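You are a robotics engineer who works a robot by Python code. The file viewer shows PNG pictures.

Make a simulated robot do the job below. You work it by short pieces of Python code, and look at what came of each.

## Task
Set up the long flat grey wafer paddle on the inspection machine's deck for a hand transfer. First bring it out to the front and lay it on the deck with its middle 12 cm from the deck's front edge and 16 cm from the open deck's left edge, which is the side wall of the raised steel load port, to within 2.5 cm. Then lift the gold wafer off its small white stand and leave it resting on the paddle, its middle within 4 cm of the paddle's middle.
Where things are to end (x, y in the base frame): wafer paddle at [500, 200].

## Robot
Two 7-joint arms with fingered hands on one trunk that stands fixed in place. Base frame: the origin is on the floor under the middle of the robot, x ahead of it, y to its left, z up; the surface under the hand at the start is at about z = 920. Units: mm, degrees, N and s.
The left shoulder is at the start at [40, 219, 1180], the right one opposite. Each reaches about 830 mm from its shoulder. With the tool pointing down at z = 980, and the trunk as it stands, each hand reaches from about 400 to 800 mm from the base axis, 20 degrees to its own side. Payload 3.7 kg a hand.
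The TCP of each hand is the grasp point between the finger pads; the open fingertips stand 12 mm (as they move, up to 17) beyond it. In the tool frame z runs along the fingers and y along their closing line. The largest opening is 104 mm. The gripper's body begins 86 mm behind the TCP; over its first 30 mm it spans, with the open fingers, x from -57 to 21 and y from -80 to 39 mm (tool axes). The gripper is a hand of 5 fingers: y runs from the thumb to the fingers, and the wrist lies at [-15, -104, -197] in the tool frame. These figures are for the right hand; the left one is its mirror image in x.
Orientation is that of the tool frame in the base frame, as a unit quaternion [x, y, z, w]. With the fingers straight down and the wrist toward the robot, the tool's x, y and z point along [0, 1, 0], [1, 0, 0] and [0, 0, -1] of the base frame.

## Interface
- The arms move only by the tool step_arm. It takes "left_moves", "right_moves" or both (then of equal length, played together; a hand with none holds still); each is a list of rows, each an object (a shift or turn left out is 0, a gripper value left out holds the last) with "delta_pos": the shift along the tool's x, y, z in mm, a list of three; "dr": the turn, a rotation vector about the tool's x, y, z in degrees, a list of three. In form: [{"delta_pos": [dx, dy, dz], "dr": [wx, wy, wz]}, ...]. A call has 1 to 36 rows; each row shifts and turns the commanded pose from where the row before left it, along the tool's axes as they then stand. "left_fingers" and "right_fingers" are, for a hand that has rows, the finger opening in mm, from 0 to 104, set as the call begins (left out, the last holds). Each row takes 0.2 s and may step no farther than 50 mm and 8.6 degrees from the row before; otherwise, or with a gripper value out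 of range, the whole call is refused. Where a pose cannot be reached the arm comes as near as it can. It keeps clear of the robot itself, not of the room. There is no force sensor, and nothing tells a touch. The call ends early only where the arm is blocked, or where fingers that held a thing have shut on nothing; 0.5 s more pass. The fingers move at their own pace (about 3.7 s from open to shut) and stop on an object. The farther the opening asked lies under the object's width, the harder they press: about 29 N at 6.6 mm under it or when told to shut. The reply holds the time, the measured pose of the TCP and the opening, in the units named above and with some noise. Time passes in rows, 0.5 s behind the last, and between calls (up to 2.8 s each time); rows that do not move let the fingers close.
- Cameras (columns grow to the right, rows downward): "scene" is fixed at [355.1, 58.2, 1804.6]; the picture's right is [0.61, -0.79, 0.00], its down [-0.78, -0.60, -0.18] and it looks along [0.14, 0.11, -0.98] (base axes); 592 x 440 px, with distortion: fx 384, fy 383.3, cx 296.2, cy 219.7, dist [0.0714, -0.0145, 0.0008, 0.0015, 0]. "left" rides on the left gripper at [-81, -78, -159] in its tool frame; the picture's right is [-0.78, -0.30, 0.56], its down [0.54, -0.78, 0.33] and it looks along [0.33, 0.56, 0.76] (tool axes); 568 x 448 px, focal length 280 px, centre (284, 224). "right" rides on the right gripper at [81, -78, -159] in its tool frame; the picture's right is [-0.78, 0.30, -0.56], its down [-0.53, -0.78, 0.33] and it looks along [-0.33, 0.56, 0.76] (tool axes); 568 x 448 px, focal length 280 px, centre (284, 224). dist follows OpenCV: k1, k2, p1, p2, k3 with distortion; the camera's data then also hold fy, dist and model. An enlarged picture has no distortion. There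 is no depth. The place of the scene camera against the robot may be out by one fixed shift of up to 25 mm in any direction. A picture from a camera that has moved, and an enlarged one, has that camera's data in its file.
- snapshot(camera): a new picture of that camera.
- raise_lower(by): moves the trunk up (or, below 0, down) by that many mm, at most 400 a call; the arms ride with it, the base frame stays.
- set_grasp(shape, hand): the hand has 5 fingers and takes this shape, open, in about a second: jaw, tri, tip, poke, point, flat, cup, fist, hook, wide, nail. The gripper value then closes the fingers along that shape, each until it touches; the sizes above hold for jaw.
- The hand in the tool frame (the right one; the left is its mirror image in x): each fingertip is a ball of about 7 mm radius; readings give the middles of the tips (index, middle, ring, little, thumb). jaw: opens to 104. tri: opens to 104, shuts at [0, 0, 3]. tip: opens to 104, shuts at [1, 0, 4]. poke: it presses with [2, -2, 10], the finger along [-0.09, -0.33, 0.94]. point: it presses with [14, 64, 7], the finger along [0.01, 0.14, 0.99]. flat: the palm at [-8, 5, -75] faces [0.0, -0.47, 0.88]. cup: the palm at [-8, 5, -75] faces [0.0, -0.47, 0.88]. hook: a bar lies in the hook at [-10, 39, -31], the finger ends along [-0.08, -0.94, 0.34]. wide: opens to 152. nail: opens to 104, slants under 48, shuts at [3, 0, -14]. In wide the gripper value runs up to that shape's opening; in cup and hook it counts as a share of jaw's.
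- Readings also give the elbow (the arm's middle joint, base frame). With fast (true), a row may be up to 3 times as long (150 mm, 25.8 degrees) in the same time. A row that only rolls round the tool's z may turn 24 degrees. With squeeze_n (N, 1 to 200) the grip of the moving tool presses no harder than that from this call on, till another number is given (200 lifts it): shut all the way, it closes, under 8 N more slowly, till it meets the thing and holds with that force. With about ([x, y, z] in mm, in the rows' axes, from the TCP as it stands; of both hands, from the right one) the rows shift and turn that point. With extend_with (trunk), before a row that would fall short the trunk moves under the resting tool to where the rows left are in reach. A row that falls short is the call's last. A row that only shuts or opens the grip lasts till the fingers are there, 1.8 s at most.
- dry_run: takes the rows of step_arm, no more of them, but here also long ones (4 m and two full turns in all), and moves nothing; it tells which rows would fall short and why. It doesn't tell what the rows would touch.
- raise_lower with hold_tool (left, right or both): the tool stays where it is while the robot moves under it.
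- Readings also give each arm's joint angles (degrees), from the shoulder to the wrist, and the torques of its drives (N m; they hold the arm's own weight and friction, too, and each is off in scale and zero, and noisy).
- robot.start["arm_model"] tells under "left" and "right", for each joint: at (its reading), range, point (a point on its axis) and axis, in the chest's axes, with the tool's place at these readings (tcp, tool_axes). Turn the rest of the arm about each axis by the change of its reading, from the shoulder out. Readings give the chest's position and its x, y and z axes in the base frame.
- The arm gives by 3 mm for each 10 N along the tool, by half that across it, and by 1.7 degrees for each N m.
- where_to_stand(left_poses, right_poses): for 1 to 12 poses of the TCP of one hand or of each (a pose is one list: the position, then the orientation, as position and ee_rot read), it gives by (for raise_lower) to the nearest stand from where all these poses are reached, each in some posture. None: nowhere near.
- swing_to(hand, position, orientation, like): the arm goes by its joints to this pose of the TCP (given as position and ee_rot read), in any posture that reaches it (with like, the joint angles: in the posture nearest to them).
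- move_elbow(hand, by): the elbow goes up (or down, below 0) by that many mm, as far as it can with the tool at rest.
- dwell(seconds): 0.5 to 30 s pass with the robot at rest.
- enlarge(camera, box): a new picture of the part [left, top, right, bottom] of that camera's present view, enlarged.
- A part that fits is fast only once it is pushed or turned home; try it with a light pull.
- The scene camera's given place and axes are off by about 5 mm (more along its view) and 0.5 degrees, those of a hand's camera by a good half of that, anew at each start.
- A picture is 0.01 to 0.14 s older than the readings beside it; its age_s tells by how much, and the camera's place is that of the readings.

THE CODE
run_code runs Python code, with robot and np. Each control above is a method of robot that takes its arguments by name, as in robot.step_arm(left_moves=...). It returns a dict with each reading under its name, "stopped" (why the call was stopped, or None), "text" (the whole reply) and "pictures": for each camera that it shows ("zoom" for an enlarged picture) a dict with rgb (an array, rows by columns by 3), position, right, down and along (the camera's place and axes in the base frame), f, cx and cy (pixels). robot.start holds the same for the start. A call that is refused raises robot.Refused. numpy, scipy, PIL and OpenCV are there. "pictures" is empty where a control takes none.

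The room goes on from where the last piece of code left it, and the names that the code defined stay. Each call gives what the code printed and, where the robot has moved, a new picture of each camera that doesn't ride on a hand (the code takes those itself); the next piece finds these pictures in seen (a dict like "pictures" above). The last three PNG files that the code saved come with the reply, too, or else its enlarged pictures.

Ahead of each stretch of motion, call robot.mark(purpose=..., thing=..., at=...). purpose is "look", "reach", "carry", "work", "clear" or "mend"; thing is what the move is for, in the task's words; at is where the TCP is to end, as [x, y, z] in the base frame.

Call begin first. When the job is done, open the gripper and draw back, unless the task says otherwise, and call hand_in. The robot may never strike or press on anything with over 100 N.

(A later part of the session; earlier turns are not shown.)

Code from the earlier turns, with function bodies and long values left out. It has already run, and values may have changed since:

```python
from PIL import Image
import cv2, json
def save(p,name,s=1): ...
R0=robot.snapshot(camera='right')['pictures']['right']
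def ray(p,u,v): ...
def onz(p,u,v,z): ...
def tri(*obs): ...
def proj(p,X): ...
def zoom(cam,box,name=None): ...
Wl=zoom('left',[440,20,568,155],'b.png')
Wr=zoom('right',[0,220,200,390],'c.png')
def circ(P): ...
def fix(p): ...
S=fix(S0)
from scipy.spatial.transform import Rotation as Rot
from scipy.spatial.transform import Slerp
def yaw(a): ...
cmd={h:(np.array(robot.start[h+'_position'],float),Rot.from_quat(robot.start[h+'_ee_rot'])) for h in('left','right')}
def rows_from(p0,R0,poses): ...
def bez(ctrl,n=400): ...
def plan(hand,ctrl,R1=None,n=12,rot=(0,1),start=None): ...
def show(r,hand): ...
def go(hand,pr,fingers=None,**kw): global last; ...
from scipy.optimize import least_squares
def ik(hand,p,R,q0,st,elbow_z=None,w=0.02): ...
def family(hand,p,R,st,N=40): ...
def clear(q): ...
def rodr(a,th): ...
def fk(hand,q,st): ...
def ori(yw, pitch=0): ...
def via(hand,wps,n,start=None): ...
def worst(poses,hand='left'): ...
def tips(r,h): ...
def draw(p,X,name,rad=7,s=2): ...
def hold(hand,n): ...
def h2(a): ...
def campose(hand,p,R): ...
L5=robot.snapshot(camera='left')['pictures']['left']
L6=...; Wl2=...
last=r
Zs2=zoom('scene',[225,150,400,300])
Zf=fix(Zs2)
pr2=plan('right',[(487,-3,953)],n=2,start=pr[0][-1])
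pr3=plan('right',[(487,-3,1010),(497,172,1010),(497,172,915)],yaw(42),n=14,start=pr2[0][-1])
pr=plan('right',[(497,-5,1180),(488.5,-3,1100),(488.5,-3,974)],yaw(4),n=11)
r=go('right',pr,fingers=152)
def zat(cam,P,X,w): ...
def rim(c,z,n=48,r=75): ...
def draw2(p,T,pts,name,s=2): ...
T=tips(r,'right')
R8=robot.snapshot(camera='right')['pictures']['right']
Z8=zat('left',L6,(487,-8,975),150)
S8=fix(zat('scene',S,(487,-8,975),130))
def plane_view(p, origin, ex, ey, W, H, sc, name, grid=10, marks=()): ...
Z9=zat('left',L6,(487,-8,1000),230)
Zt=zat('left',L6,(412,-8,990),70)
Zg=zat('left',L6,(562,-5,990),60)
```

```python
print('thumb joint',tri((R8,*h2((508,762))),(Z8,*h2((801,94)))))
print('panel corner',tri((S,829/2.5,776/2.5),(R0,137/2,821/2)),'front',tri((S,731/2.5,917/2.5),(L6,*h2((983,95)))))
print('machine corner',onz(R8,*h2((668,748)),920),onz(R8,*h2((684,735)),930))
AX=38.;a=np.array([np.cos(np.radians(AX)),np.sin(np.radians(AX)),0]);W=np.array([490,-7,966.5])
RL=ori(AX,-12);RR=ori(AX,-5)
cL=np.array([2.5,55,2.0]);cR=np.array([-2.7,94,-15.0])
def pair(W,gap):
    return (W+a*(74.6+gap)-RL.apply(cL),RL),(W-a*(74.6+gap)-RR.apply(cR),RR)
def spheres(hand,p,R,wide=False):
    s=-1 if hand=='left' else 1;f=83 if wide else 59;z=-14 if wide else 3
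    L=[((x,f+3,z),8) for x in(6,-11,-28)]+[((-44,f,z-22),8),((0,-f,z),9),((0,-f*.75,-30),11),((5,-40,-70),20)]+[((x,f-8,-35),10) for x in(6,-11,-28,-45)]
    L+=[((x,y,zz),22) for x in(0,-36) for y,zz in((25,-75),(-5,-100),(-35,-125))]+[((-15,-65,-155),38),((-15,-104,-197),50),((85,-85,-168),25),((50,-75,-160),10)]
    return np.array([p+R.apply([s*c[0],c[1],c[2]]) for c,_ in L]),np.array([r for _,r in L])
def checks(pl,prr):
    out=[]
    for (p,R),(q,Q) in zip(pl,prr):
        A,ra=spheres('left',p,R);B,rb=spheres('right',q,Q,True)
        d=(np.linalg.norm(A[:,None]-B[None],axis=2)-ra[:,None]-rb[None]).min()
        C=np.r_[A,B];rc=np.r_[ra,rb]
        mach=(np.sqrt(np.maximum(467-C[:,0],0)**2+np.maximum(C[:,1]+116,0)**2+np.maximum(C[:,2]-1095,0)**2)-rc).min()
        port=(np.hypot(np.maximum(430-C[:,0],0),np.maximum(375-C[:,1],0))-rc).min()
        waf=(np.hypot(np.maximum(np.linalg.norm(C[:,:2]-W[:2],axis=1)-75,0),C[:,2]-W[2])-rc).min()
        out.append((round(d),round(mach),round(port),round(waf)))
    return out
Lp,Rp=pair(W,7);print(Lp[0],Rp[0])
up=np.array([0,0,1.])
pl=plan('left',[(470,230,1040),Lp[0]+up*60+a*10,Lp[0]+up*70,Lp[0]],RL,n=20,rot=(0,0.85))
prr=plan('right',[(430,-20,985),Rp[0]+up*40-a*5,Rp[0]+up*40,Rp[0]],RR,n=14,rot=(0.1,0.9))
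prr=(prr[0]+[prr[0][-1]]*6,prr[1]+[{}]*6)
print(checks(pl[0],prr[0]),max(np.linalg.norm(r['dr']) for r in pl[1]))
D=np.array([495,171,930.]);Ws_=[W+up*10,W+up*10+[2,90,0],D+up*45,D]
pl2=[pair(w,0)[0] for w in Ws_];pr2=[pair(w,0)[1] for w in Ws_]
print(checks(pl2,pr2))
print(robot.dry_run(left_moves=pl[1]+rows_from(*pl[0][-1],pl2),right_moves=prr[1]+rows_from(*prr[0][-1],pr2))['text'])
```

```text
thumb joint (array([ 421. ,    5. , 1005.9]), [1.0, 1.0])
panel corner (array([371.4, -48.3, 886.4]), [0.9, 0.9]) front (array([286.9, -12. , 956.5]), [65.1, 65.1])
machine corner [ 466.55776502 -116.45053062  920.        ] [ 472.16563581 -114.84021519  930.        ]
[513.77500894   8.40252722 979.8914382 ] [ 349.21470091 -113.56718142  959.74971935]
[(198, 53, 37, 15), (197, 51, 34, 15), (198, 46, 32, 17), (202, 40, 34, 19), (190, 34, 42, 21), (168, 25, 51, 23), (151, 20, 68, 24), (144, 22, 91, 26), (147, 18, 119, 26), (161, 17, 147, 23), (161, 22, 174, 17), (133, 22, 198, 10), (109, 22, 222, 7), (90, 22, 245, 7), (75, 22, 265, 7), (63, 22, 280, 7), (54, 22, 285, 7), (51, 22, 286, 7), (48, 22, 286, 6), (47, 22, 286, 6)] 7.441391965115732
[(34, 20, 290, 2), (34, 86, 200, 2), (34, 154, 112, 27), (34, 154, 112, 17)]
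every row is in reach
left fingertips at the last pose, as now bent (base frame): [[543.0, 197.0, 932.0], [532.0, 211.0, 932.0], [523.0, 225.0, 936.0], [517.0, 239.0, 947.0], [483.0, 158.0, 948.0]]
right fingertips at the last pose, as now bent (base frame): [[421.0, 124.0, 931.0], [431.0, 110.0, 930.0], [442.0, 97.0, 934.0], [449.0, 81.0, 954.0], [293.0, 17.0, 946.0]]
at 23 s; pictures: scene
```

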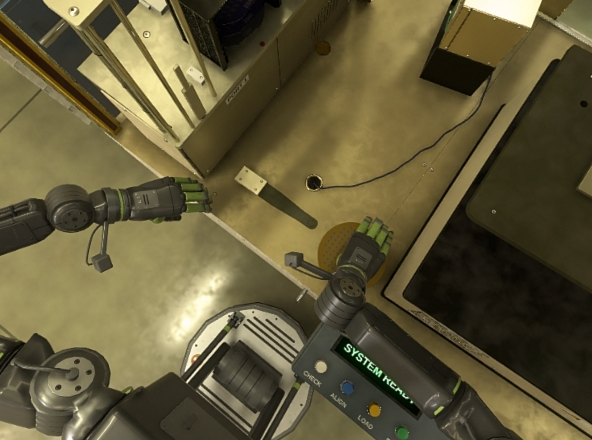

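```python
def go2(pl,prr,lf=None,rf=None,**kw):
    global last
    k={}
    if lf is not None:k['left_fingers']=lf
    if rf is not None:k['right_fingers']=rf
    r=robot.step_arm(left_moves=pl[1],right_moves=prr[1],**k,**kw);last=r
    cmd['left']=pl[0][-1];cmd['right']=prr[0][-1]
    for h in('left','right'):
        print('--',h,'err',(np.array(r[h+'_position'])-cmd[h][0]).round(1),np.degrees((Rot.from_quat(r[h+'_ee_rot'])*cmd[h][1].inv()).as_rotvec()).round(1));show(r,h);print(tips(r,h).round(1).tolist())
    return r
Lp,Rp=pair(W,8)
pl=plan('left',[(470,230,1040),Lp[0]+up*60+a*10,Lp[0]+up*70,Lp[0]],RL,n=21,rot=(0,0.85))
prr=plan('right',[(430,-20,985),Rp[0]+up*40-a*5,Rp[0]+up*40,Rp[0]],RR,n=16,rot=(0.1,0.9))
prr=(prr[0]+[prr[0][-1]]*5,prr[1]+[{}]*5)
txt=robot.dry_run(left_moves=pl[1],right_moves=prr[1])['text'];print(txt[:60],np.min(checks(pl[0],prr[0]),0))
if txt.startswith('every'):
    robot.mark(purpose='reach',thing='gold wafer',at=Lp[0].round().tolist())
    r=go2(pl,prr,lf=104,squeeze_n=200);r_pre=r
    La=robot.snapshot(camera='left')['pictures']['left'];Ra=robot.snapshot(camera='right')['pictures']['right']
    TT=np.r_[tips(r,'left'),tips(r,'right')]
    draw2(La,TT,rim(W,967),'a.png');draw2(Ra,TT,rim(W,967),'b.png')
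```

```text
every row is in reach
left fingertips at the last pose, as n [49 17 32  7]
-- left err [-0.4 -1.4  1.3] [-0.   0.3 -0.2]
stopped None t 29.2
position [514.2, 7.6, 981.2]
ee_rot [0.437, 0.893, -0.095, -0.048]
finger_gap 98.7
fingertips [[-6.1, 58.2, 2.3], [9.8, 58.5, 3.6], [28.2, 58.4, -0.1], [43.2, 57.7, -19.0], [-0.3, -59.6, 1.4]]
joint angles [97.1, 10.6, -96.5, 85.0, 74.4, -94.9, 111.5]
joint torques [12.39, 0.92, 4.74, -0.78, -0.69, -0.24, 0.01]
elbow [353.5, 260.9, 1216.9]
chest [3.4, -0.5, 1179.5]
[[562.5, 37.4, 966.6], [552.7, 50.0, 965.3], [542.0, 64.9, 969.0], [535.4, 78.8, 987.7], [468.2, -28.6, 992.4]]
-- right err [ 0.1 -1.2 -0.3] [ 0. -0. -0.]
stopped None t 29.2
position [348.5, -115.4, 959.4]
ee_rot [0.438, 0.898, -0.039, -0.019]
finger_gap 150.7
fingertips [[5.7, 83.2, -13.9], [-11.2, 82.8, -13.0], [-27.4, 82.8, -17.0], [-44.5, 76.8, -36.6], [-0.1, -84.1, -15.1]]
joint angles [103.1, 54.0, -107.6, 139.7, -117.0, 59.4, -123.7]
joint torques [9.3, -1.58, 5.88, 1.18, -0.58, -0.2, -0.01]
elbow [237.8, -464.6, 1222.4]
chest [3.4, -0.5, 1179.5]
[[411.3, -59.1, 966.0], [421.3, -72.7, 965.2], [431.5, -85.3, 969.2], [438.7, -101.4, 989.2], [283.6, -166.3, 981.7]]
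at 29 s; pictures: scene, a.png, b.png
```

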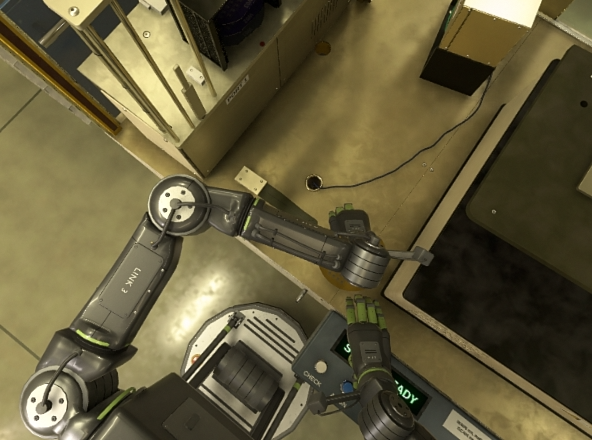

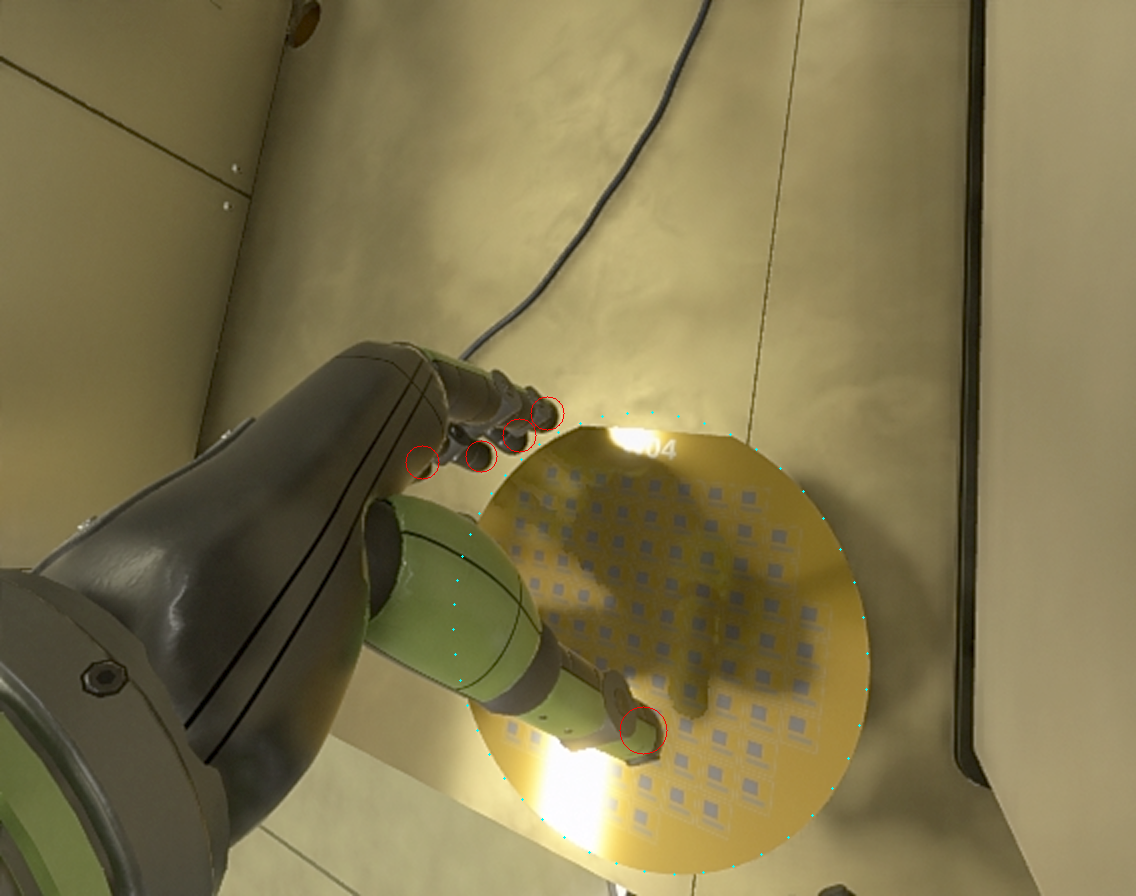

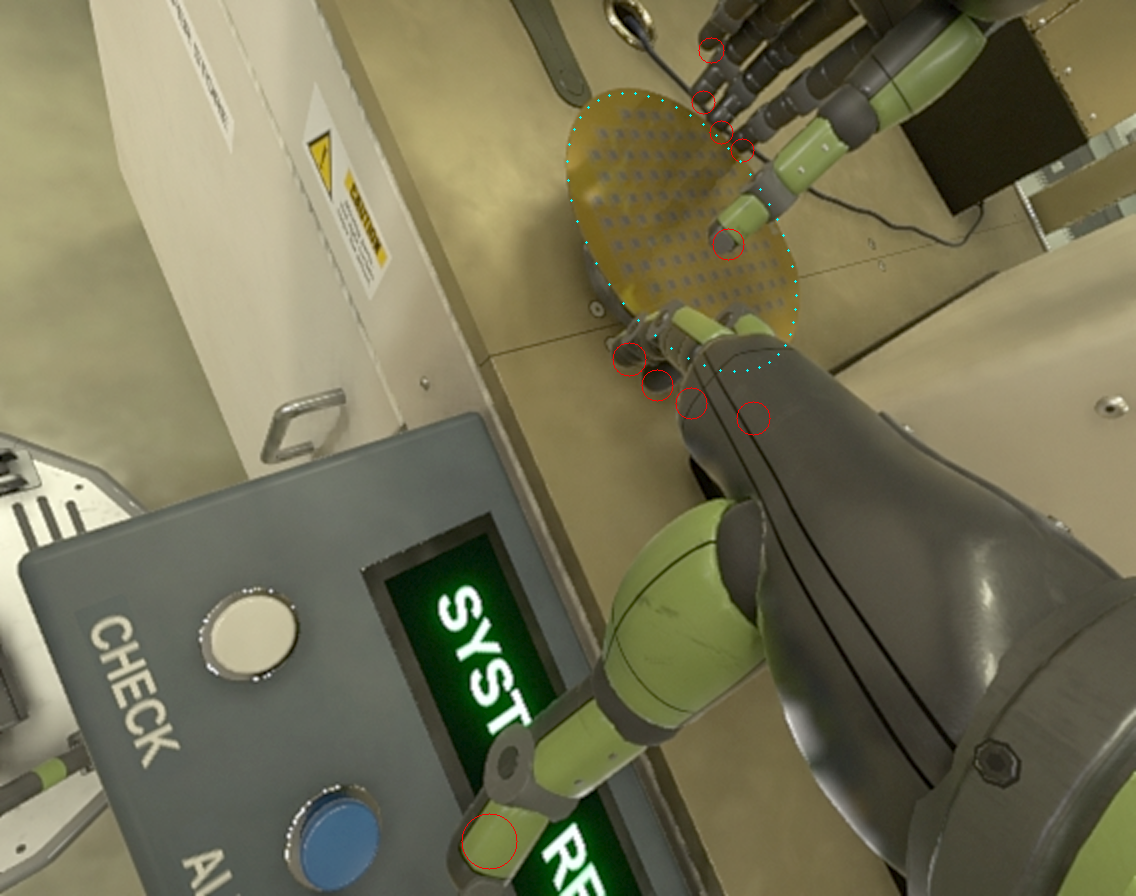

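```python
Za=zat('right',Ra,W+a*75+up*8,80);draw2(Za,[],[],'a.png')
Zb=zat('left',La,W+a*72,100);draw2(Zb,[],[],'b.png')
Zc=fix(zat('scene',S,W-a*72,70));draw2(Zc,[],[],'c.png')
```

```text
at 29 s; pictures: a.png, b.png, c.png
```

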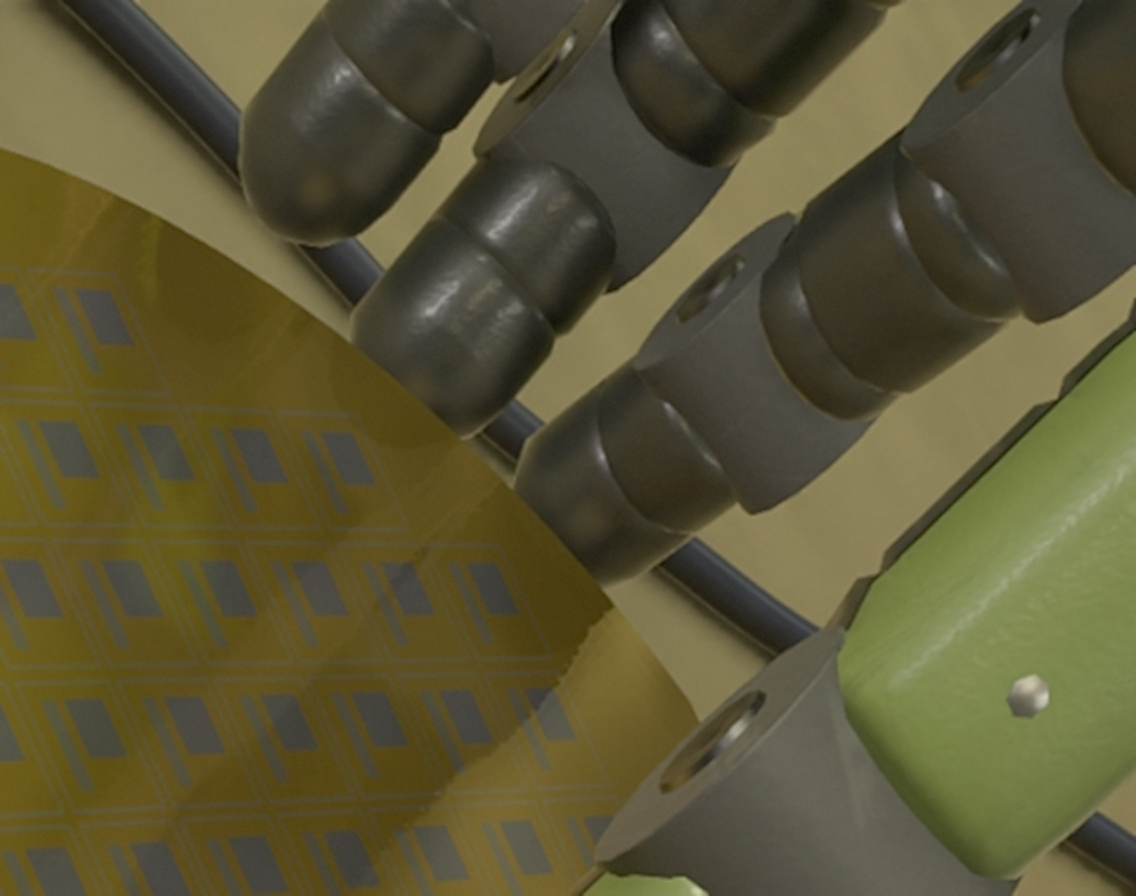

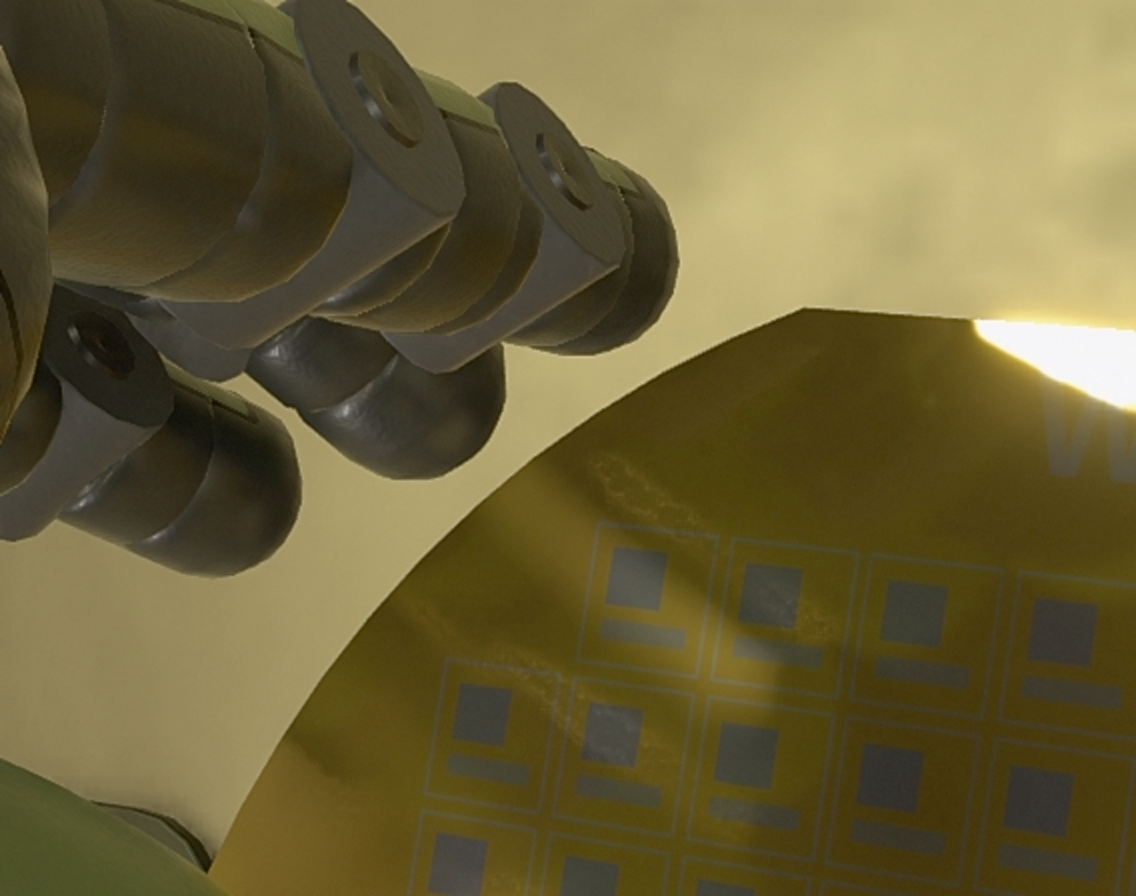

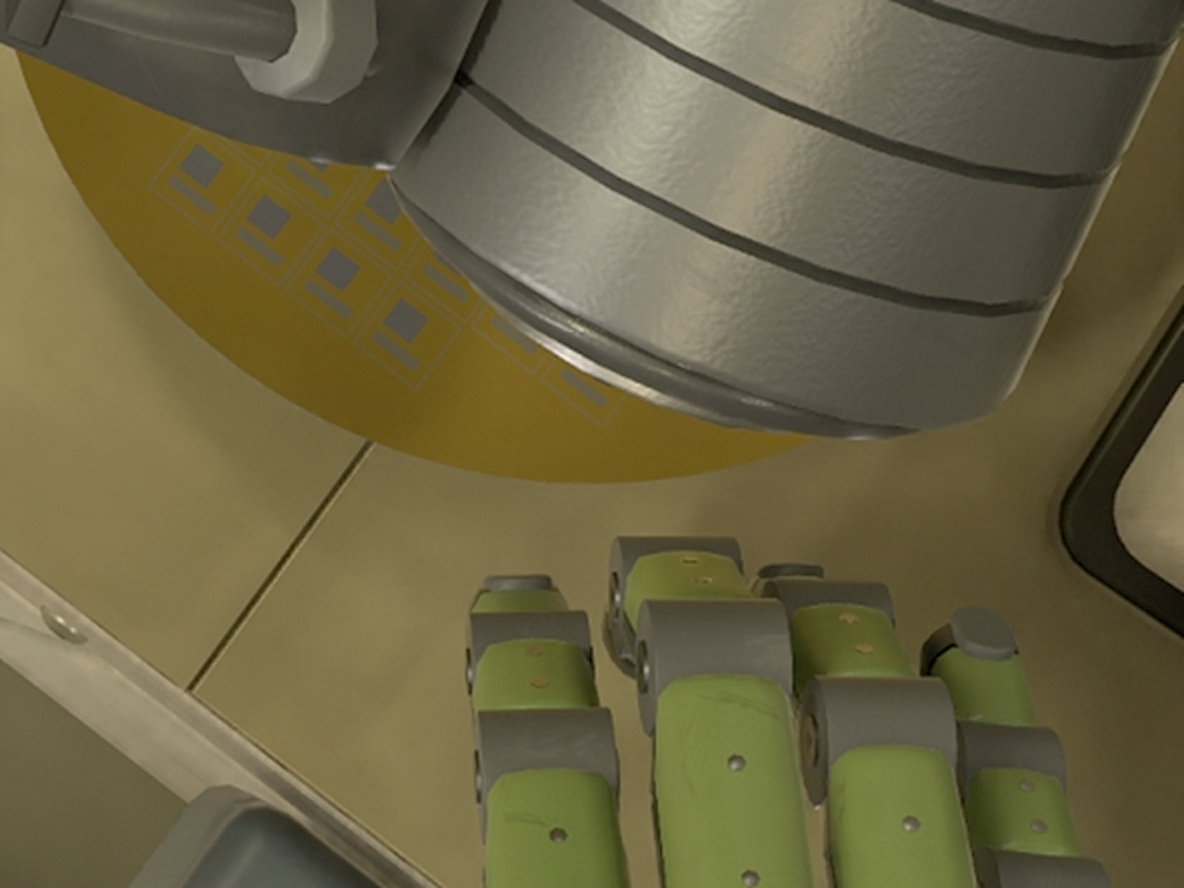

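```python
P={}
for n,pa,pb in [('ring',(322,165),(208,483)),('mid',(435,355),(410,385)),('idx',(597,500),(583,258)),('die1',(490,588),(637,579)),('die2',(345,458),(481,714))]:
    P[n],e=tri((Za,*h2(pa)),(Zb,*h2(pb)));print(n,P[n],e)
d1=onz(Zf,*h2((819,459)),966)[:2]-[489.8,-7.6];Wc=P['die1'][:2]-d1;print('centre',Wc)
t=np.array([-a[1],a[0],0])
for n in('idx','mid','ring'): print(n,(P[n][:2]-Wc)@a[:2],(P[n][:2]-Wc)@t[:2],np.linalg.norm(P[n][:2]-Wc)-82,P[n][2]-P['die1'][2])
print('ball r',82/2/Za['f']*((P['ring']-Za['position'])@Za['along']))
for n,q in [('rim',(585,482)),('idx',(518,577)),('ring',(790,565))]:
    x=onz(Zc,*h2(q),966)-W;print(n,x@a,x@t)
```

```text
ring [541.5  67.4 969.5] [0.8, 0.8]
mid [550.5  53.5 966.4] [1.1, 1.1]
idx [560.4  39.3 968.2] [1.2, 1.2]
die1 [538.5  30.5 969. ] [1.4, 1.4]
die2 [527.9  41.6 968.7] [1.4, 1.4]
centre [489.39550514  -8.67296284]
idx 85.48741058266927 -5.911521458993934 3.6915599933273597 -0.7999999999999545
mid 86.42849707158709 11.373279847945522 5.173600364749319 -2.6000000000000227
ring 87.89409479615325 27.867582601009886 10.206149795223979 0.5
ball r 6.343400251610305
rim -75.78570372293639 1.2477295762570646
idx -87.46694409118433 10.086571797895132
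ring -86.27487983502687 -24.205586893162263
at 29 s; pictures: none, as the robot has not moved
```

```python
pl0,RL0=cmd['left'];pr0,RR0=cmd['right'];cr0=pr0+RR0.apply(cR);RR=ori(AX,-1.5)
sl=Slerp([0,1],Rot.concatenate([RR0,RR]))
PL=[];PR=[]
for u,sq in [(0.25,0),(0.65,0),(0.88,0),(1,0),(1,1),(1,2),(1,3),(1,4)]:
    PL.append((pl0+u*(-4.0*a-1.3*t-1.2*up)-sq*a,RL0))
    R=sl(u);PR.append((cr0+u*(11.0*a+0.3*t-1.0*up)+sq*a-R.apply(cR),R))
robot.mark(purpose='reach',thing='gold wafer',at=PL[-1][0].round().tolist())
r=go2((PL,rows_from(pl0,RL0,PL)),(PR,rows_from(pr0,RR0,PR)));r_sq=r
Za2=zat('right',Ra,W+a*40+up*8,150);draw2(Za2,[],[],'a.png')
Zb2=zat('left',La,W+a*72,100);draw2(Zb2,[],[],'b.png')
Zc2=fix(zat('scene',S,W-a*72,70));draw2(Zc2,[],[],'c.png')
```

```text
-- left err [-0.9 -0.4  0. ] [ 0.3  0.1 -0.2]
stopped None t 31.3
position [508.2, 2.7, 978.7]
ee_rot [0.437, 0.893, -0.092, -0.048]
finger_gap 99.0
fingertips [[-5.1, 60.9, 2.2], [10.9, 59.7, 4.2], [28.2, 58.4, -0.1], [43.2, 57.7, -19.0], [-0.3, -59.6, 1.4]]
joint angles [97.0, 9.9, -96.4, 85.5, 74.3, -95.4, 112.7]
joint torques [11.66, -0.78, 5.09, 0.14, 0.0, -0.02, 0.03]
elbow [352.9, 254.0, 1216.5]
chest [3.3, -0.6, 1179.5]
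[[558.0, 35.0, 963.9], [546.9, 46.7, 962.3], [536.0, 60.1, 966.9], [529.4, 73.8, 985.6], [462.1, -33.5, 989.6]]
-- right err [-1.1 -1.3  1.7] [0.4 0.1 0. ]
stopped None t 31.3
position [359.4, -105.6, 954.7]
ee_rot [0.438, 0.899, -0.009, -0.008]
finger_gap 152.0
fingertips [[6.3, 81.5, -14.3], [-10.3, 81.2, -13.9], [-27.4, 82.8, -17.0], [-44.5, 76.8, -36.6], [-0.1, -84.1, -15.1]]
joint angles [100.2, 53.7, -107.6, 139.0, -123.5, 57.0, -121.6]
joint torques [9.18, -1.57, 6.79, 0.53, -0.89, -0.4, -0.04]
elbow [242.1, -462.3, 1210.4]
chest [3.3, -0.6, 1179.5]
[[420.0, -50.3, 967.1], [430.0, -63.5, 966.6], [441.8, -76.0, 969.6], [448.1, -93.0, 989.2], [293.6, -157.4, 971.7]]
at 31 s; pictures: scene, a.png, b.png, c.png
```

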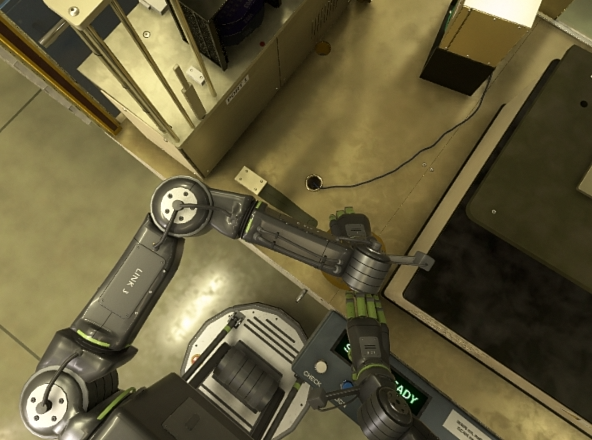

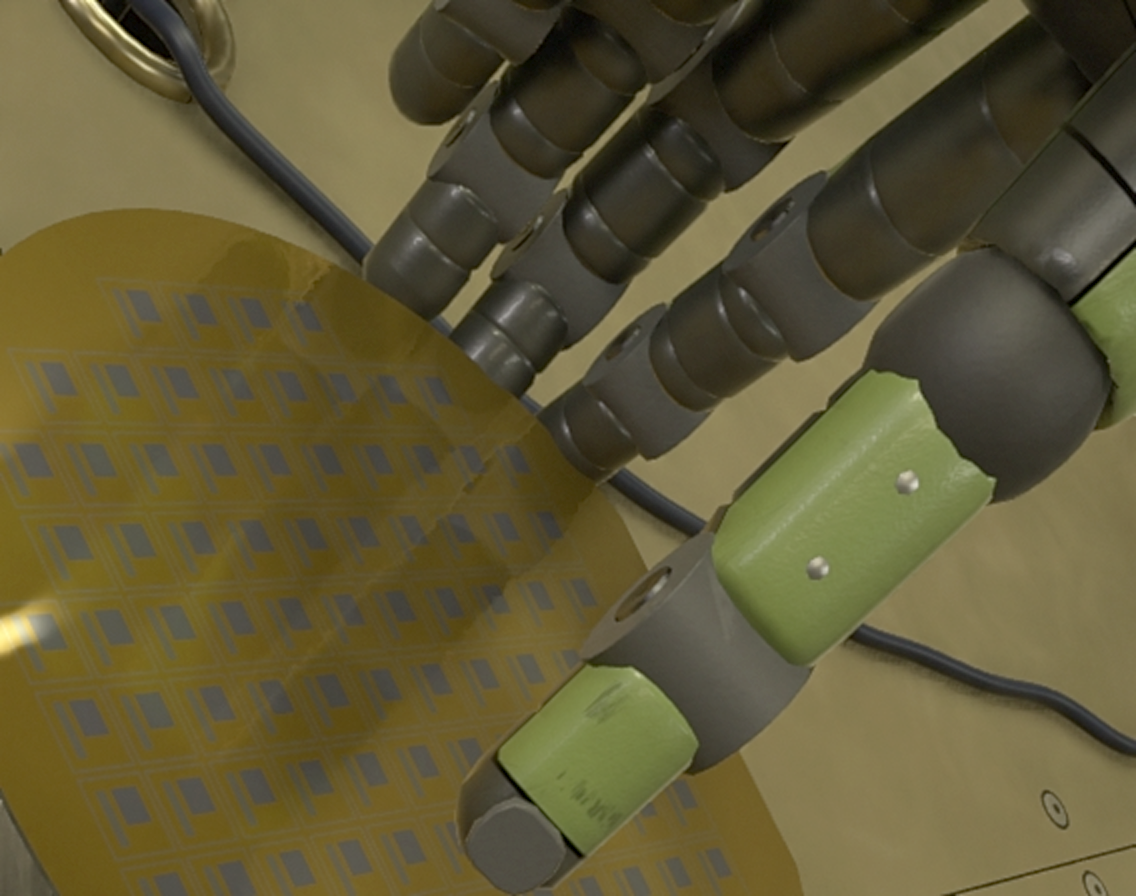

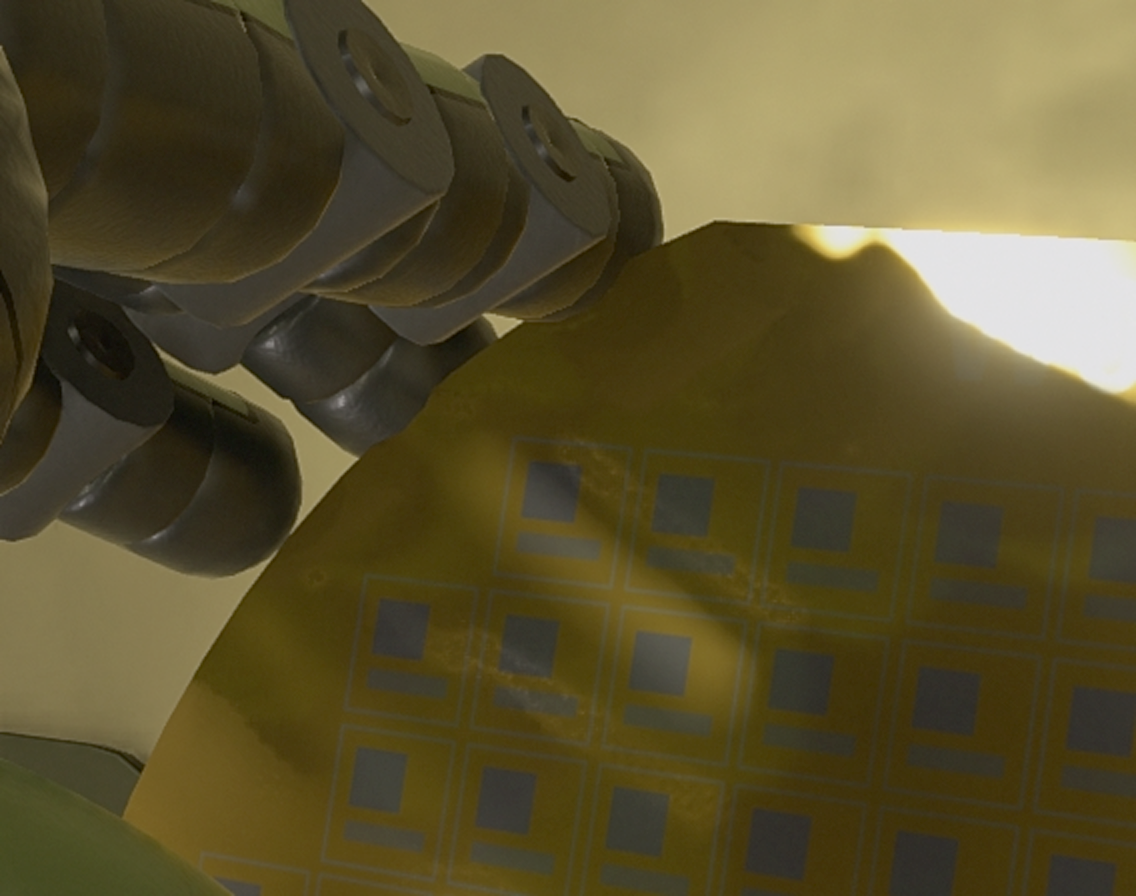

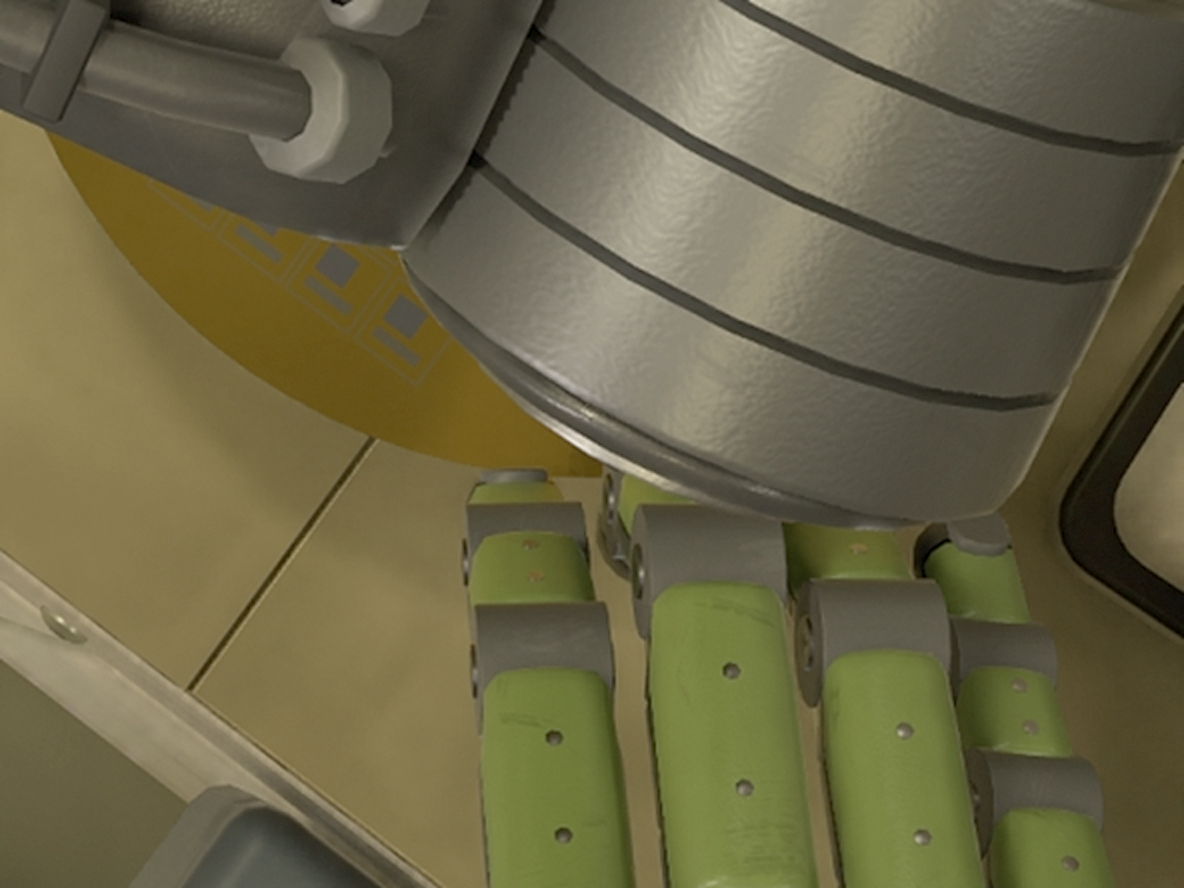

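```python
def both(ctrl,n,sq=0,dl=(0,0,0),dr=(0,0,0)):
    pl0,Rl=cmd['left'];pr0,Rr=cmd['right']
    ps,_=plan('left',ctrl,n=n,start=(np.zeros(3),Rl))
    PL=[];PR=[]
    for i,(d,_) in enumerate(ps):
        u=(i+1)/n;s=sq*min(1,(i+1)/2)
        PL.append((pl0+d-s*a+u*np.array(dl),Rl));PR.append((pr0+d+s*a+u*np.array(dr),Rr))
    return (PL,rows_from(pl0,Rl,PL)),(PR,rows_from(pr0,Rr,PR))
Lb=robot.snapshot(camera='left')['pictures']['left'];Rb=robot.snapshot(camera='right')['pictures']['right']
robot.mark(purpose='carry',thing='gold wafer',at=(cmd['left'][0]+[5,178,-36]).round().tolist())
r=go2(*both([(0,0,7)],4,sq=0.8));r_l=r
Lc=robot.snapshot(camera='left')['pictures']['left'];Rc=robot.snapshot(camera='right')['pictures']['right']
Image.fromarray(np.vstack([np.hstack([Lb['rgb'],Lc['rgb']]),np.hstack([Rb['rgb'],Rc['rgb']])])).save('a.png')
Za3=zat('right',Ra,W+a*40+up*8,150);draw2(Za3,[],[],'b.png')
Zc3=fix(zat('scene',S,W-a*72,70));draw2(Zc3,[],[],'c.png')
```

```text
-- left err [0.5 0.3 1.5] [ 0.1  0.2 -0. ]
stopped None t 32.6
position [508.9, 2.9, 987.2]
ee_rot [0.436, 0.894, -0.094, -0.048]
finger_gap 95.0
fingertips [[-5.3, 58.0, 2.0], [11.2, 59.1, 4.2], [28.2, 58.4, -0.1], [43.2, 57.7, -19.0], [0.2, -60.1, 1.3]]
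joint angles [97.7, 10.0, -95.7, 85.4, 74.8, -96.1, 112.3]
joint torques [11.92, -1.64, 5.31, 0.51, 0.62, 0.14, 0.0]
elbow [353.3, 257.4, 1219.9]
chest [1.9, -2.7, 1178.3]
[[556.5, 33.4, 973.1], [546.8, 46.8, 970.7], [536.5, 60.3, 975.2], [529.9, 74.1, 993.8], [462.3, -33.3, 998.5]]
-- right err [-2.8 -1.1 -1.3] [0.1 0.2 0. ]
stopped None t 32.6
position [358.4, -105.0, 958.7]
ee_rot [0.438, 0.899, -0.012, -0.008]
finger_gap 151.7
fingertips [[5.6, 83.8, -14.6], [-10.7, 82.1, -12.2], [-27.4, 82.8, -17.0], [-44.5, 76.8, -36.6], [-0.1, -84.1, -15.1]]
joint angles [102.5, 53.3, -108.4, 139.1, -121.6, 56.8, -121.4]
joint torques [10.89, -1.07, 7.34, -0.45, -1.31, -0.9, -0.05]
elbow [241.4, -462.6, 1215.5]
chest [1.9, -2.7, 1178.3]
[[421.3, -48.7, 970.9], [429.9, -62.7, 968.5], [440.9, -75.3, 973.2], [447.2, -92.2, 992.9], [292.6, -156.7, 976.2]]
at 34 s; pictures: scene, a.png, b.png, c.png
```

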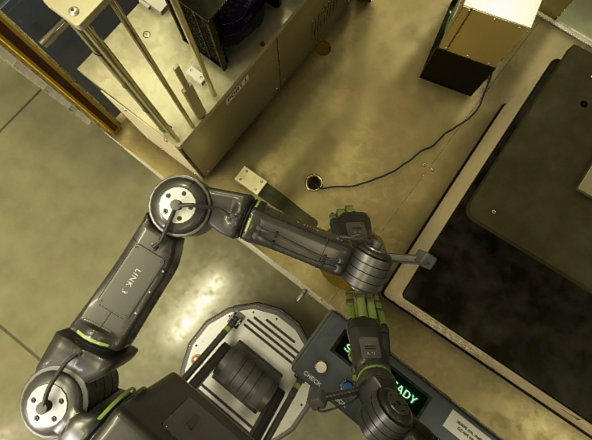

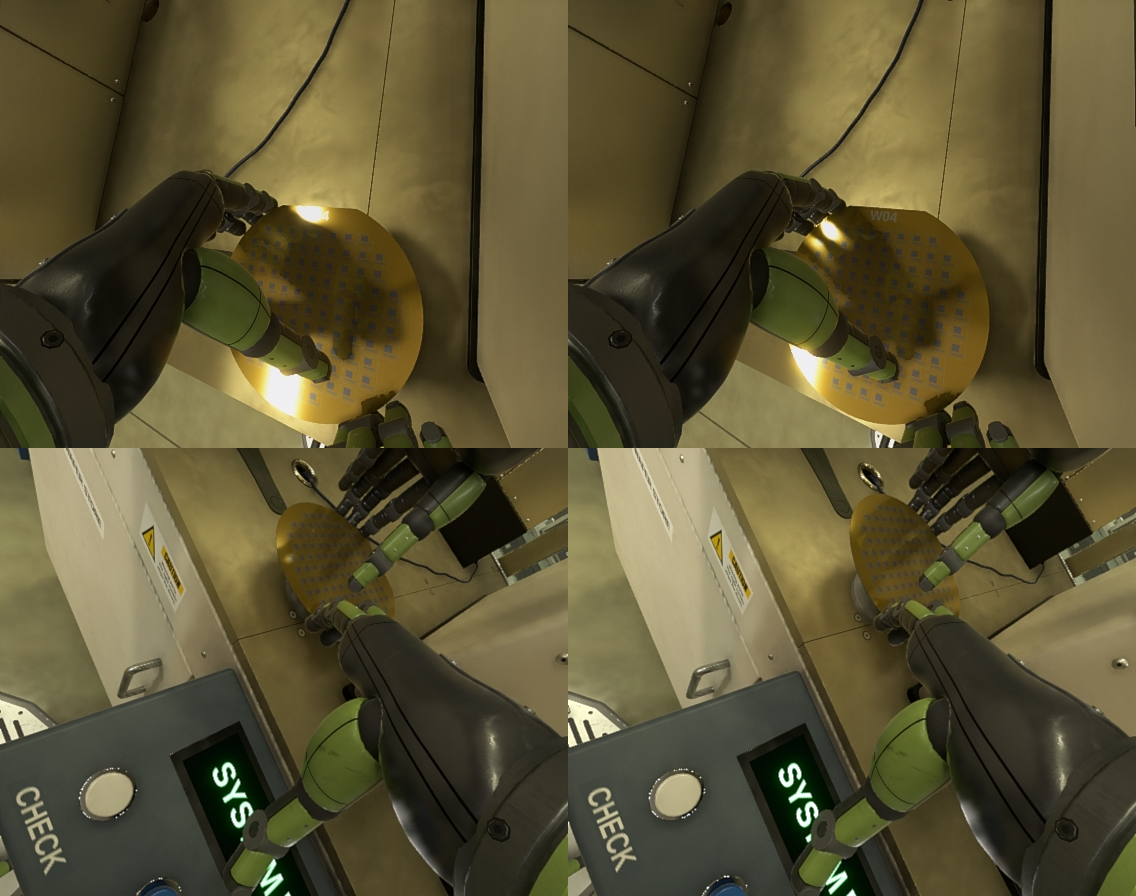

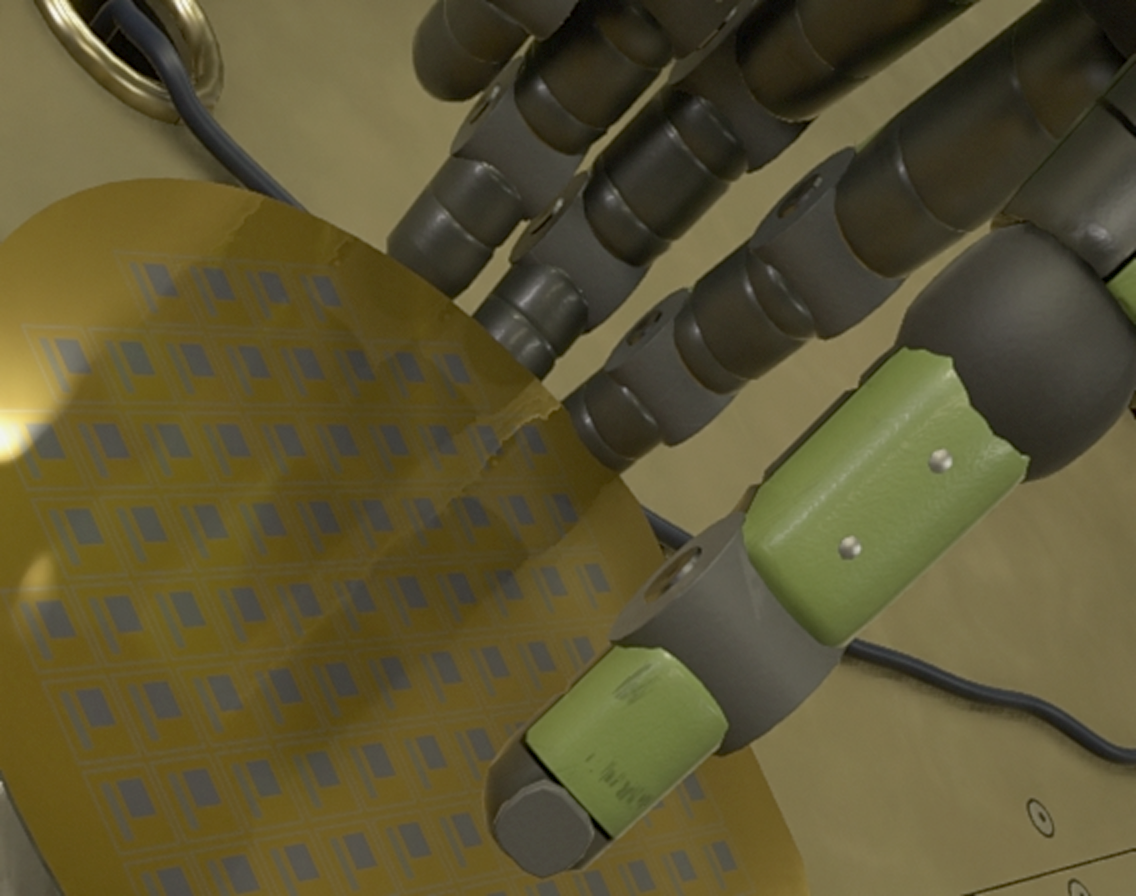

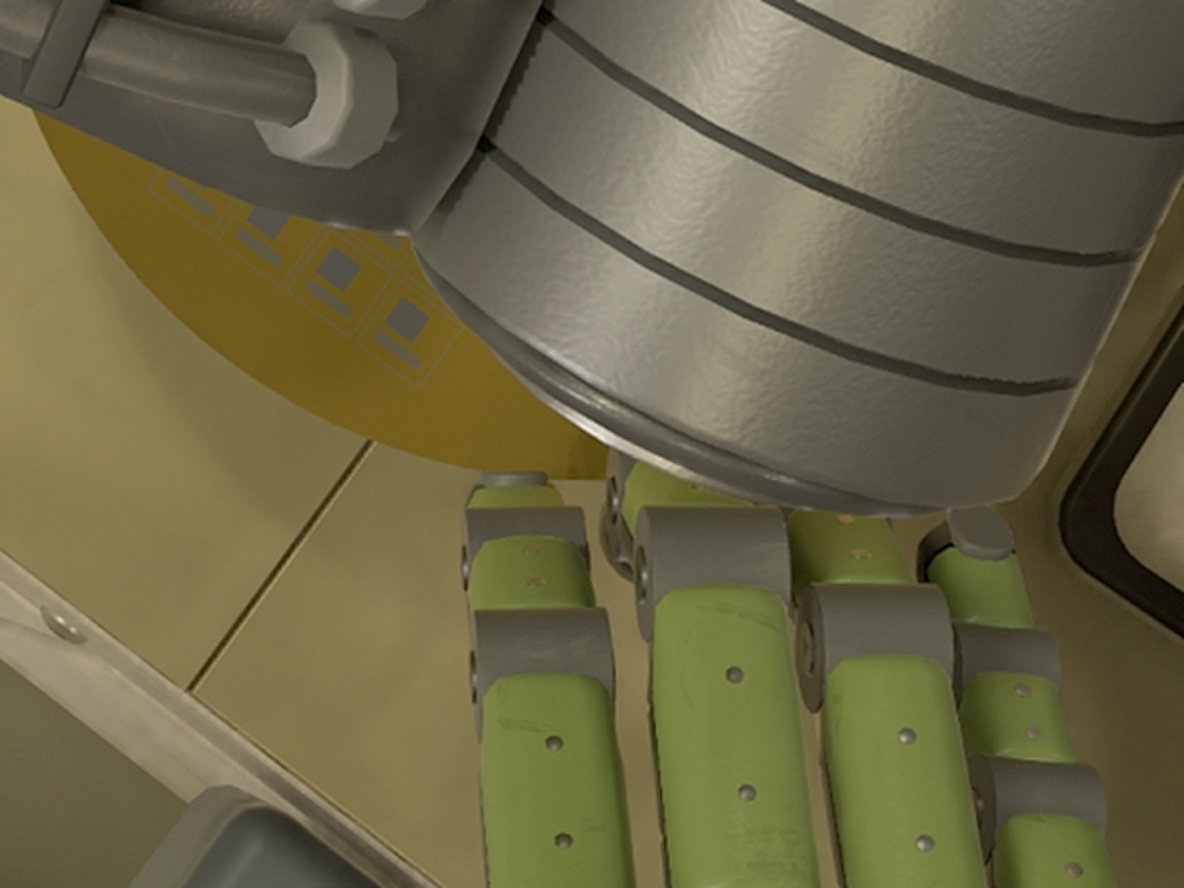

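```python
def jac(hand,r,c):
    q=np.array(r[hand+'_joint angles']);J=[]
    f=lambda q:(lambda P,t,T:t+c@T)(*fk(hand,q,r))
    for i in range(7):
        d=np.zeros(7);d[i]=0.1;J.append((f(q+d)-f(q-d))/np.radians(0.2)/1000)
    return np.array(J)
def force(r):
    for h,c,s in(('left',cL,-1),('right',cR,1)):
        j=jac(h,r,c)@(s*a);dt=np.array(r[h+'_joint torques'])-np.array(r_pre[h+'_joint torques'])
        print(h,j.round(2),dt.round(2),'F wrist',(j[4:]@dt[4:]/(j[4:]@j[4:])).round(1))
force(r_sq);force(r_l)
def edge_pts(p,c,nrm,rng_=9):
    # rim points found along the normals of a guessed rim
    im=cv2.GaussianBlur(p['rgb'].astype(np.float32),(0,0),0.7);g=(im[...,0]-im[...,2])/(im[...,0]+im[...,2]+8)
    nrm=np.array(nrm,float);nrm/=np.linalg.norm(nrm);e1=np.cross([0,1,0],nrm);e1/=np.linalg.norm(e1);e2=np.cross(nrm,e1);out=[]
    from scipy.ndimage import map_coordinates
    for an in np.radians(np.arange(30,331,4)):
        d=np.cos(an)*e1+np.sin(an)*e2;u=proj(p,c+75*d);tt=proj(p,c+75*(np.cos(an+.01)*e1+np.sin(an+.01)*e2))-u;n=np.array([tt[1],-tt[0]]);n/=np.linalg.norm(n)
        if n@(proj(p,c+76*d)-u)<0:n=-n
        s=np.arange(-rng_,rng_+.1,.25);X=u+s[:,None]*n
        if X.min()<1 or X[:,0].max()>g.shape[1]-2 or X[:,1].max()>g.shape[0]-2: continue
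        v=map_coordinates(g,[X[:,1],X[:,0]],order=1);dv=v[:-8]-v[8:];k=dv.argmax()
        if dv[k]>0.1 and v[k]>0.5: out.append(X[k+4])
    return np.array(out)
def fitwafer(ps,c0,name=None):
    x=np.r_[c0,0,0]
    for it,rg in enumerate((10,5,3)):
        E=[edge_pts(p,x[:3],[x[3],x[4],1],rg) for p in ps]
        def f(x):
            n=np.array([x[3],x[4],1]);o=[]
            for p,e in zip(ps,E):
                for u in e:
                    O,d=ray(p,*u);q=O+d*((x[:3]-O)@n)/(d@n);o.append(np.linalg.norm(q-x[:3])-75)
            return np.array(o)
        s=least_squares(f,x,loss='cauchy',f_scale=0.6,x_scale=[1,1,1,.01,.01]);x=s.x
    print('centre',x[:3].round(1),'slope along a, t (deg)',np.degrees([-(x[3:]@a[:2]),-(x[3:]@t[:2])]).round(1),[len(e) for e in E],np.median(abs(s.fun)).round(2))
    return x
for ps,z in(([La,Ra],967),([Lb,Rb],967),([Lc,Rc],973)):
    fitwafer(ps,np.array([490,-7,z]))
```

```text
left [-0.17 -0.43  0.15  0.29  0.21  0.09 -0.01] [-0.73 -1.7   0.35  0.92  0.69  0.22  0.02] F wrist 3.1
right [ 0.17 -0.08  0.22 -0.23 -0.13 -0.09  0.01] [-0.12  0.01  0.91 -0.65 -0.31 -0.2  -0.03] F wrist 2.3
left [-0.16 -0.43  0.15  0.29  0.21  0.09 -0.01] [-0.47 -2.56  0.57  1.29  1.31  0.38 -0.01] F wrist 5.9
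right [ 0.16 -0.08  0.22 -0.23 -0.13 -0.09  0.01] [ 1.59  0.51  1.46 -1.63 -0.73 -0.7  -0.04] F wrist 6.2
centre [489.5  -6.4 968.6] slope along a, t (deg) [ 0.6 -0.4] [21, 48] 0.52
centre [491.   -6.4 968.1] slope along a, t (deg) [2.2 1. ] [34, 31] 0.76
centre [490.8  -3.7 976.1] slope along a, t (deg) [3.  5.3] [46, 36] 0.48
at 34 s; pictures: none, as the robot has not moved
```

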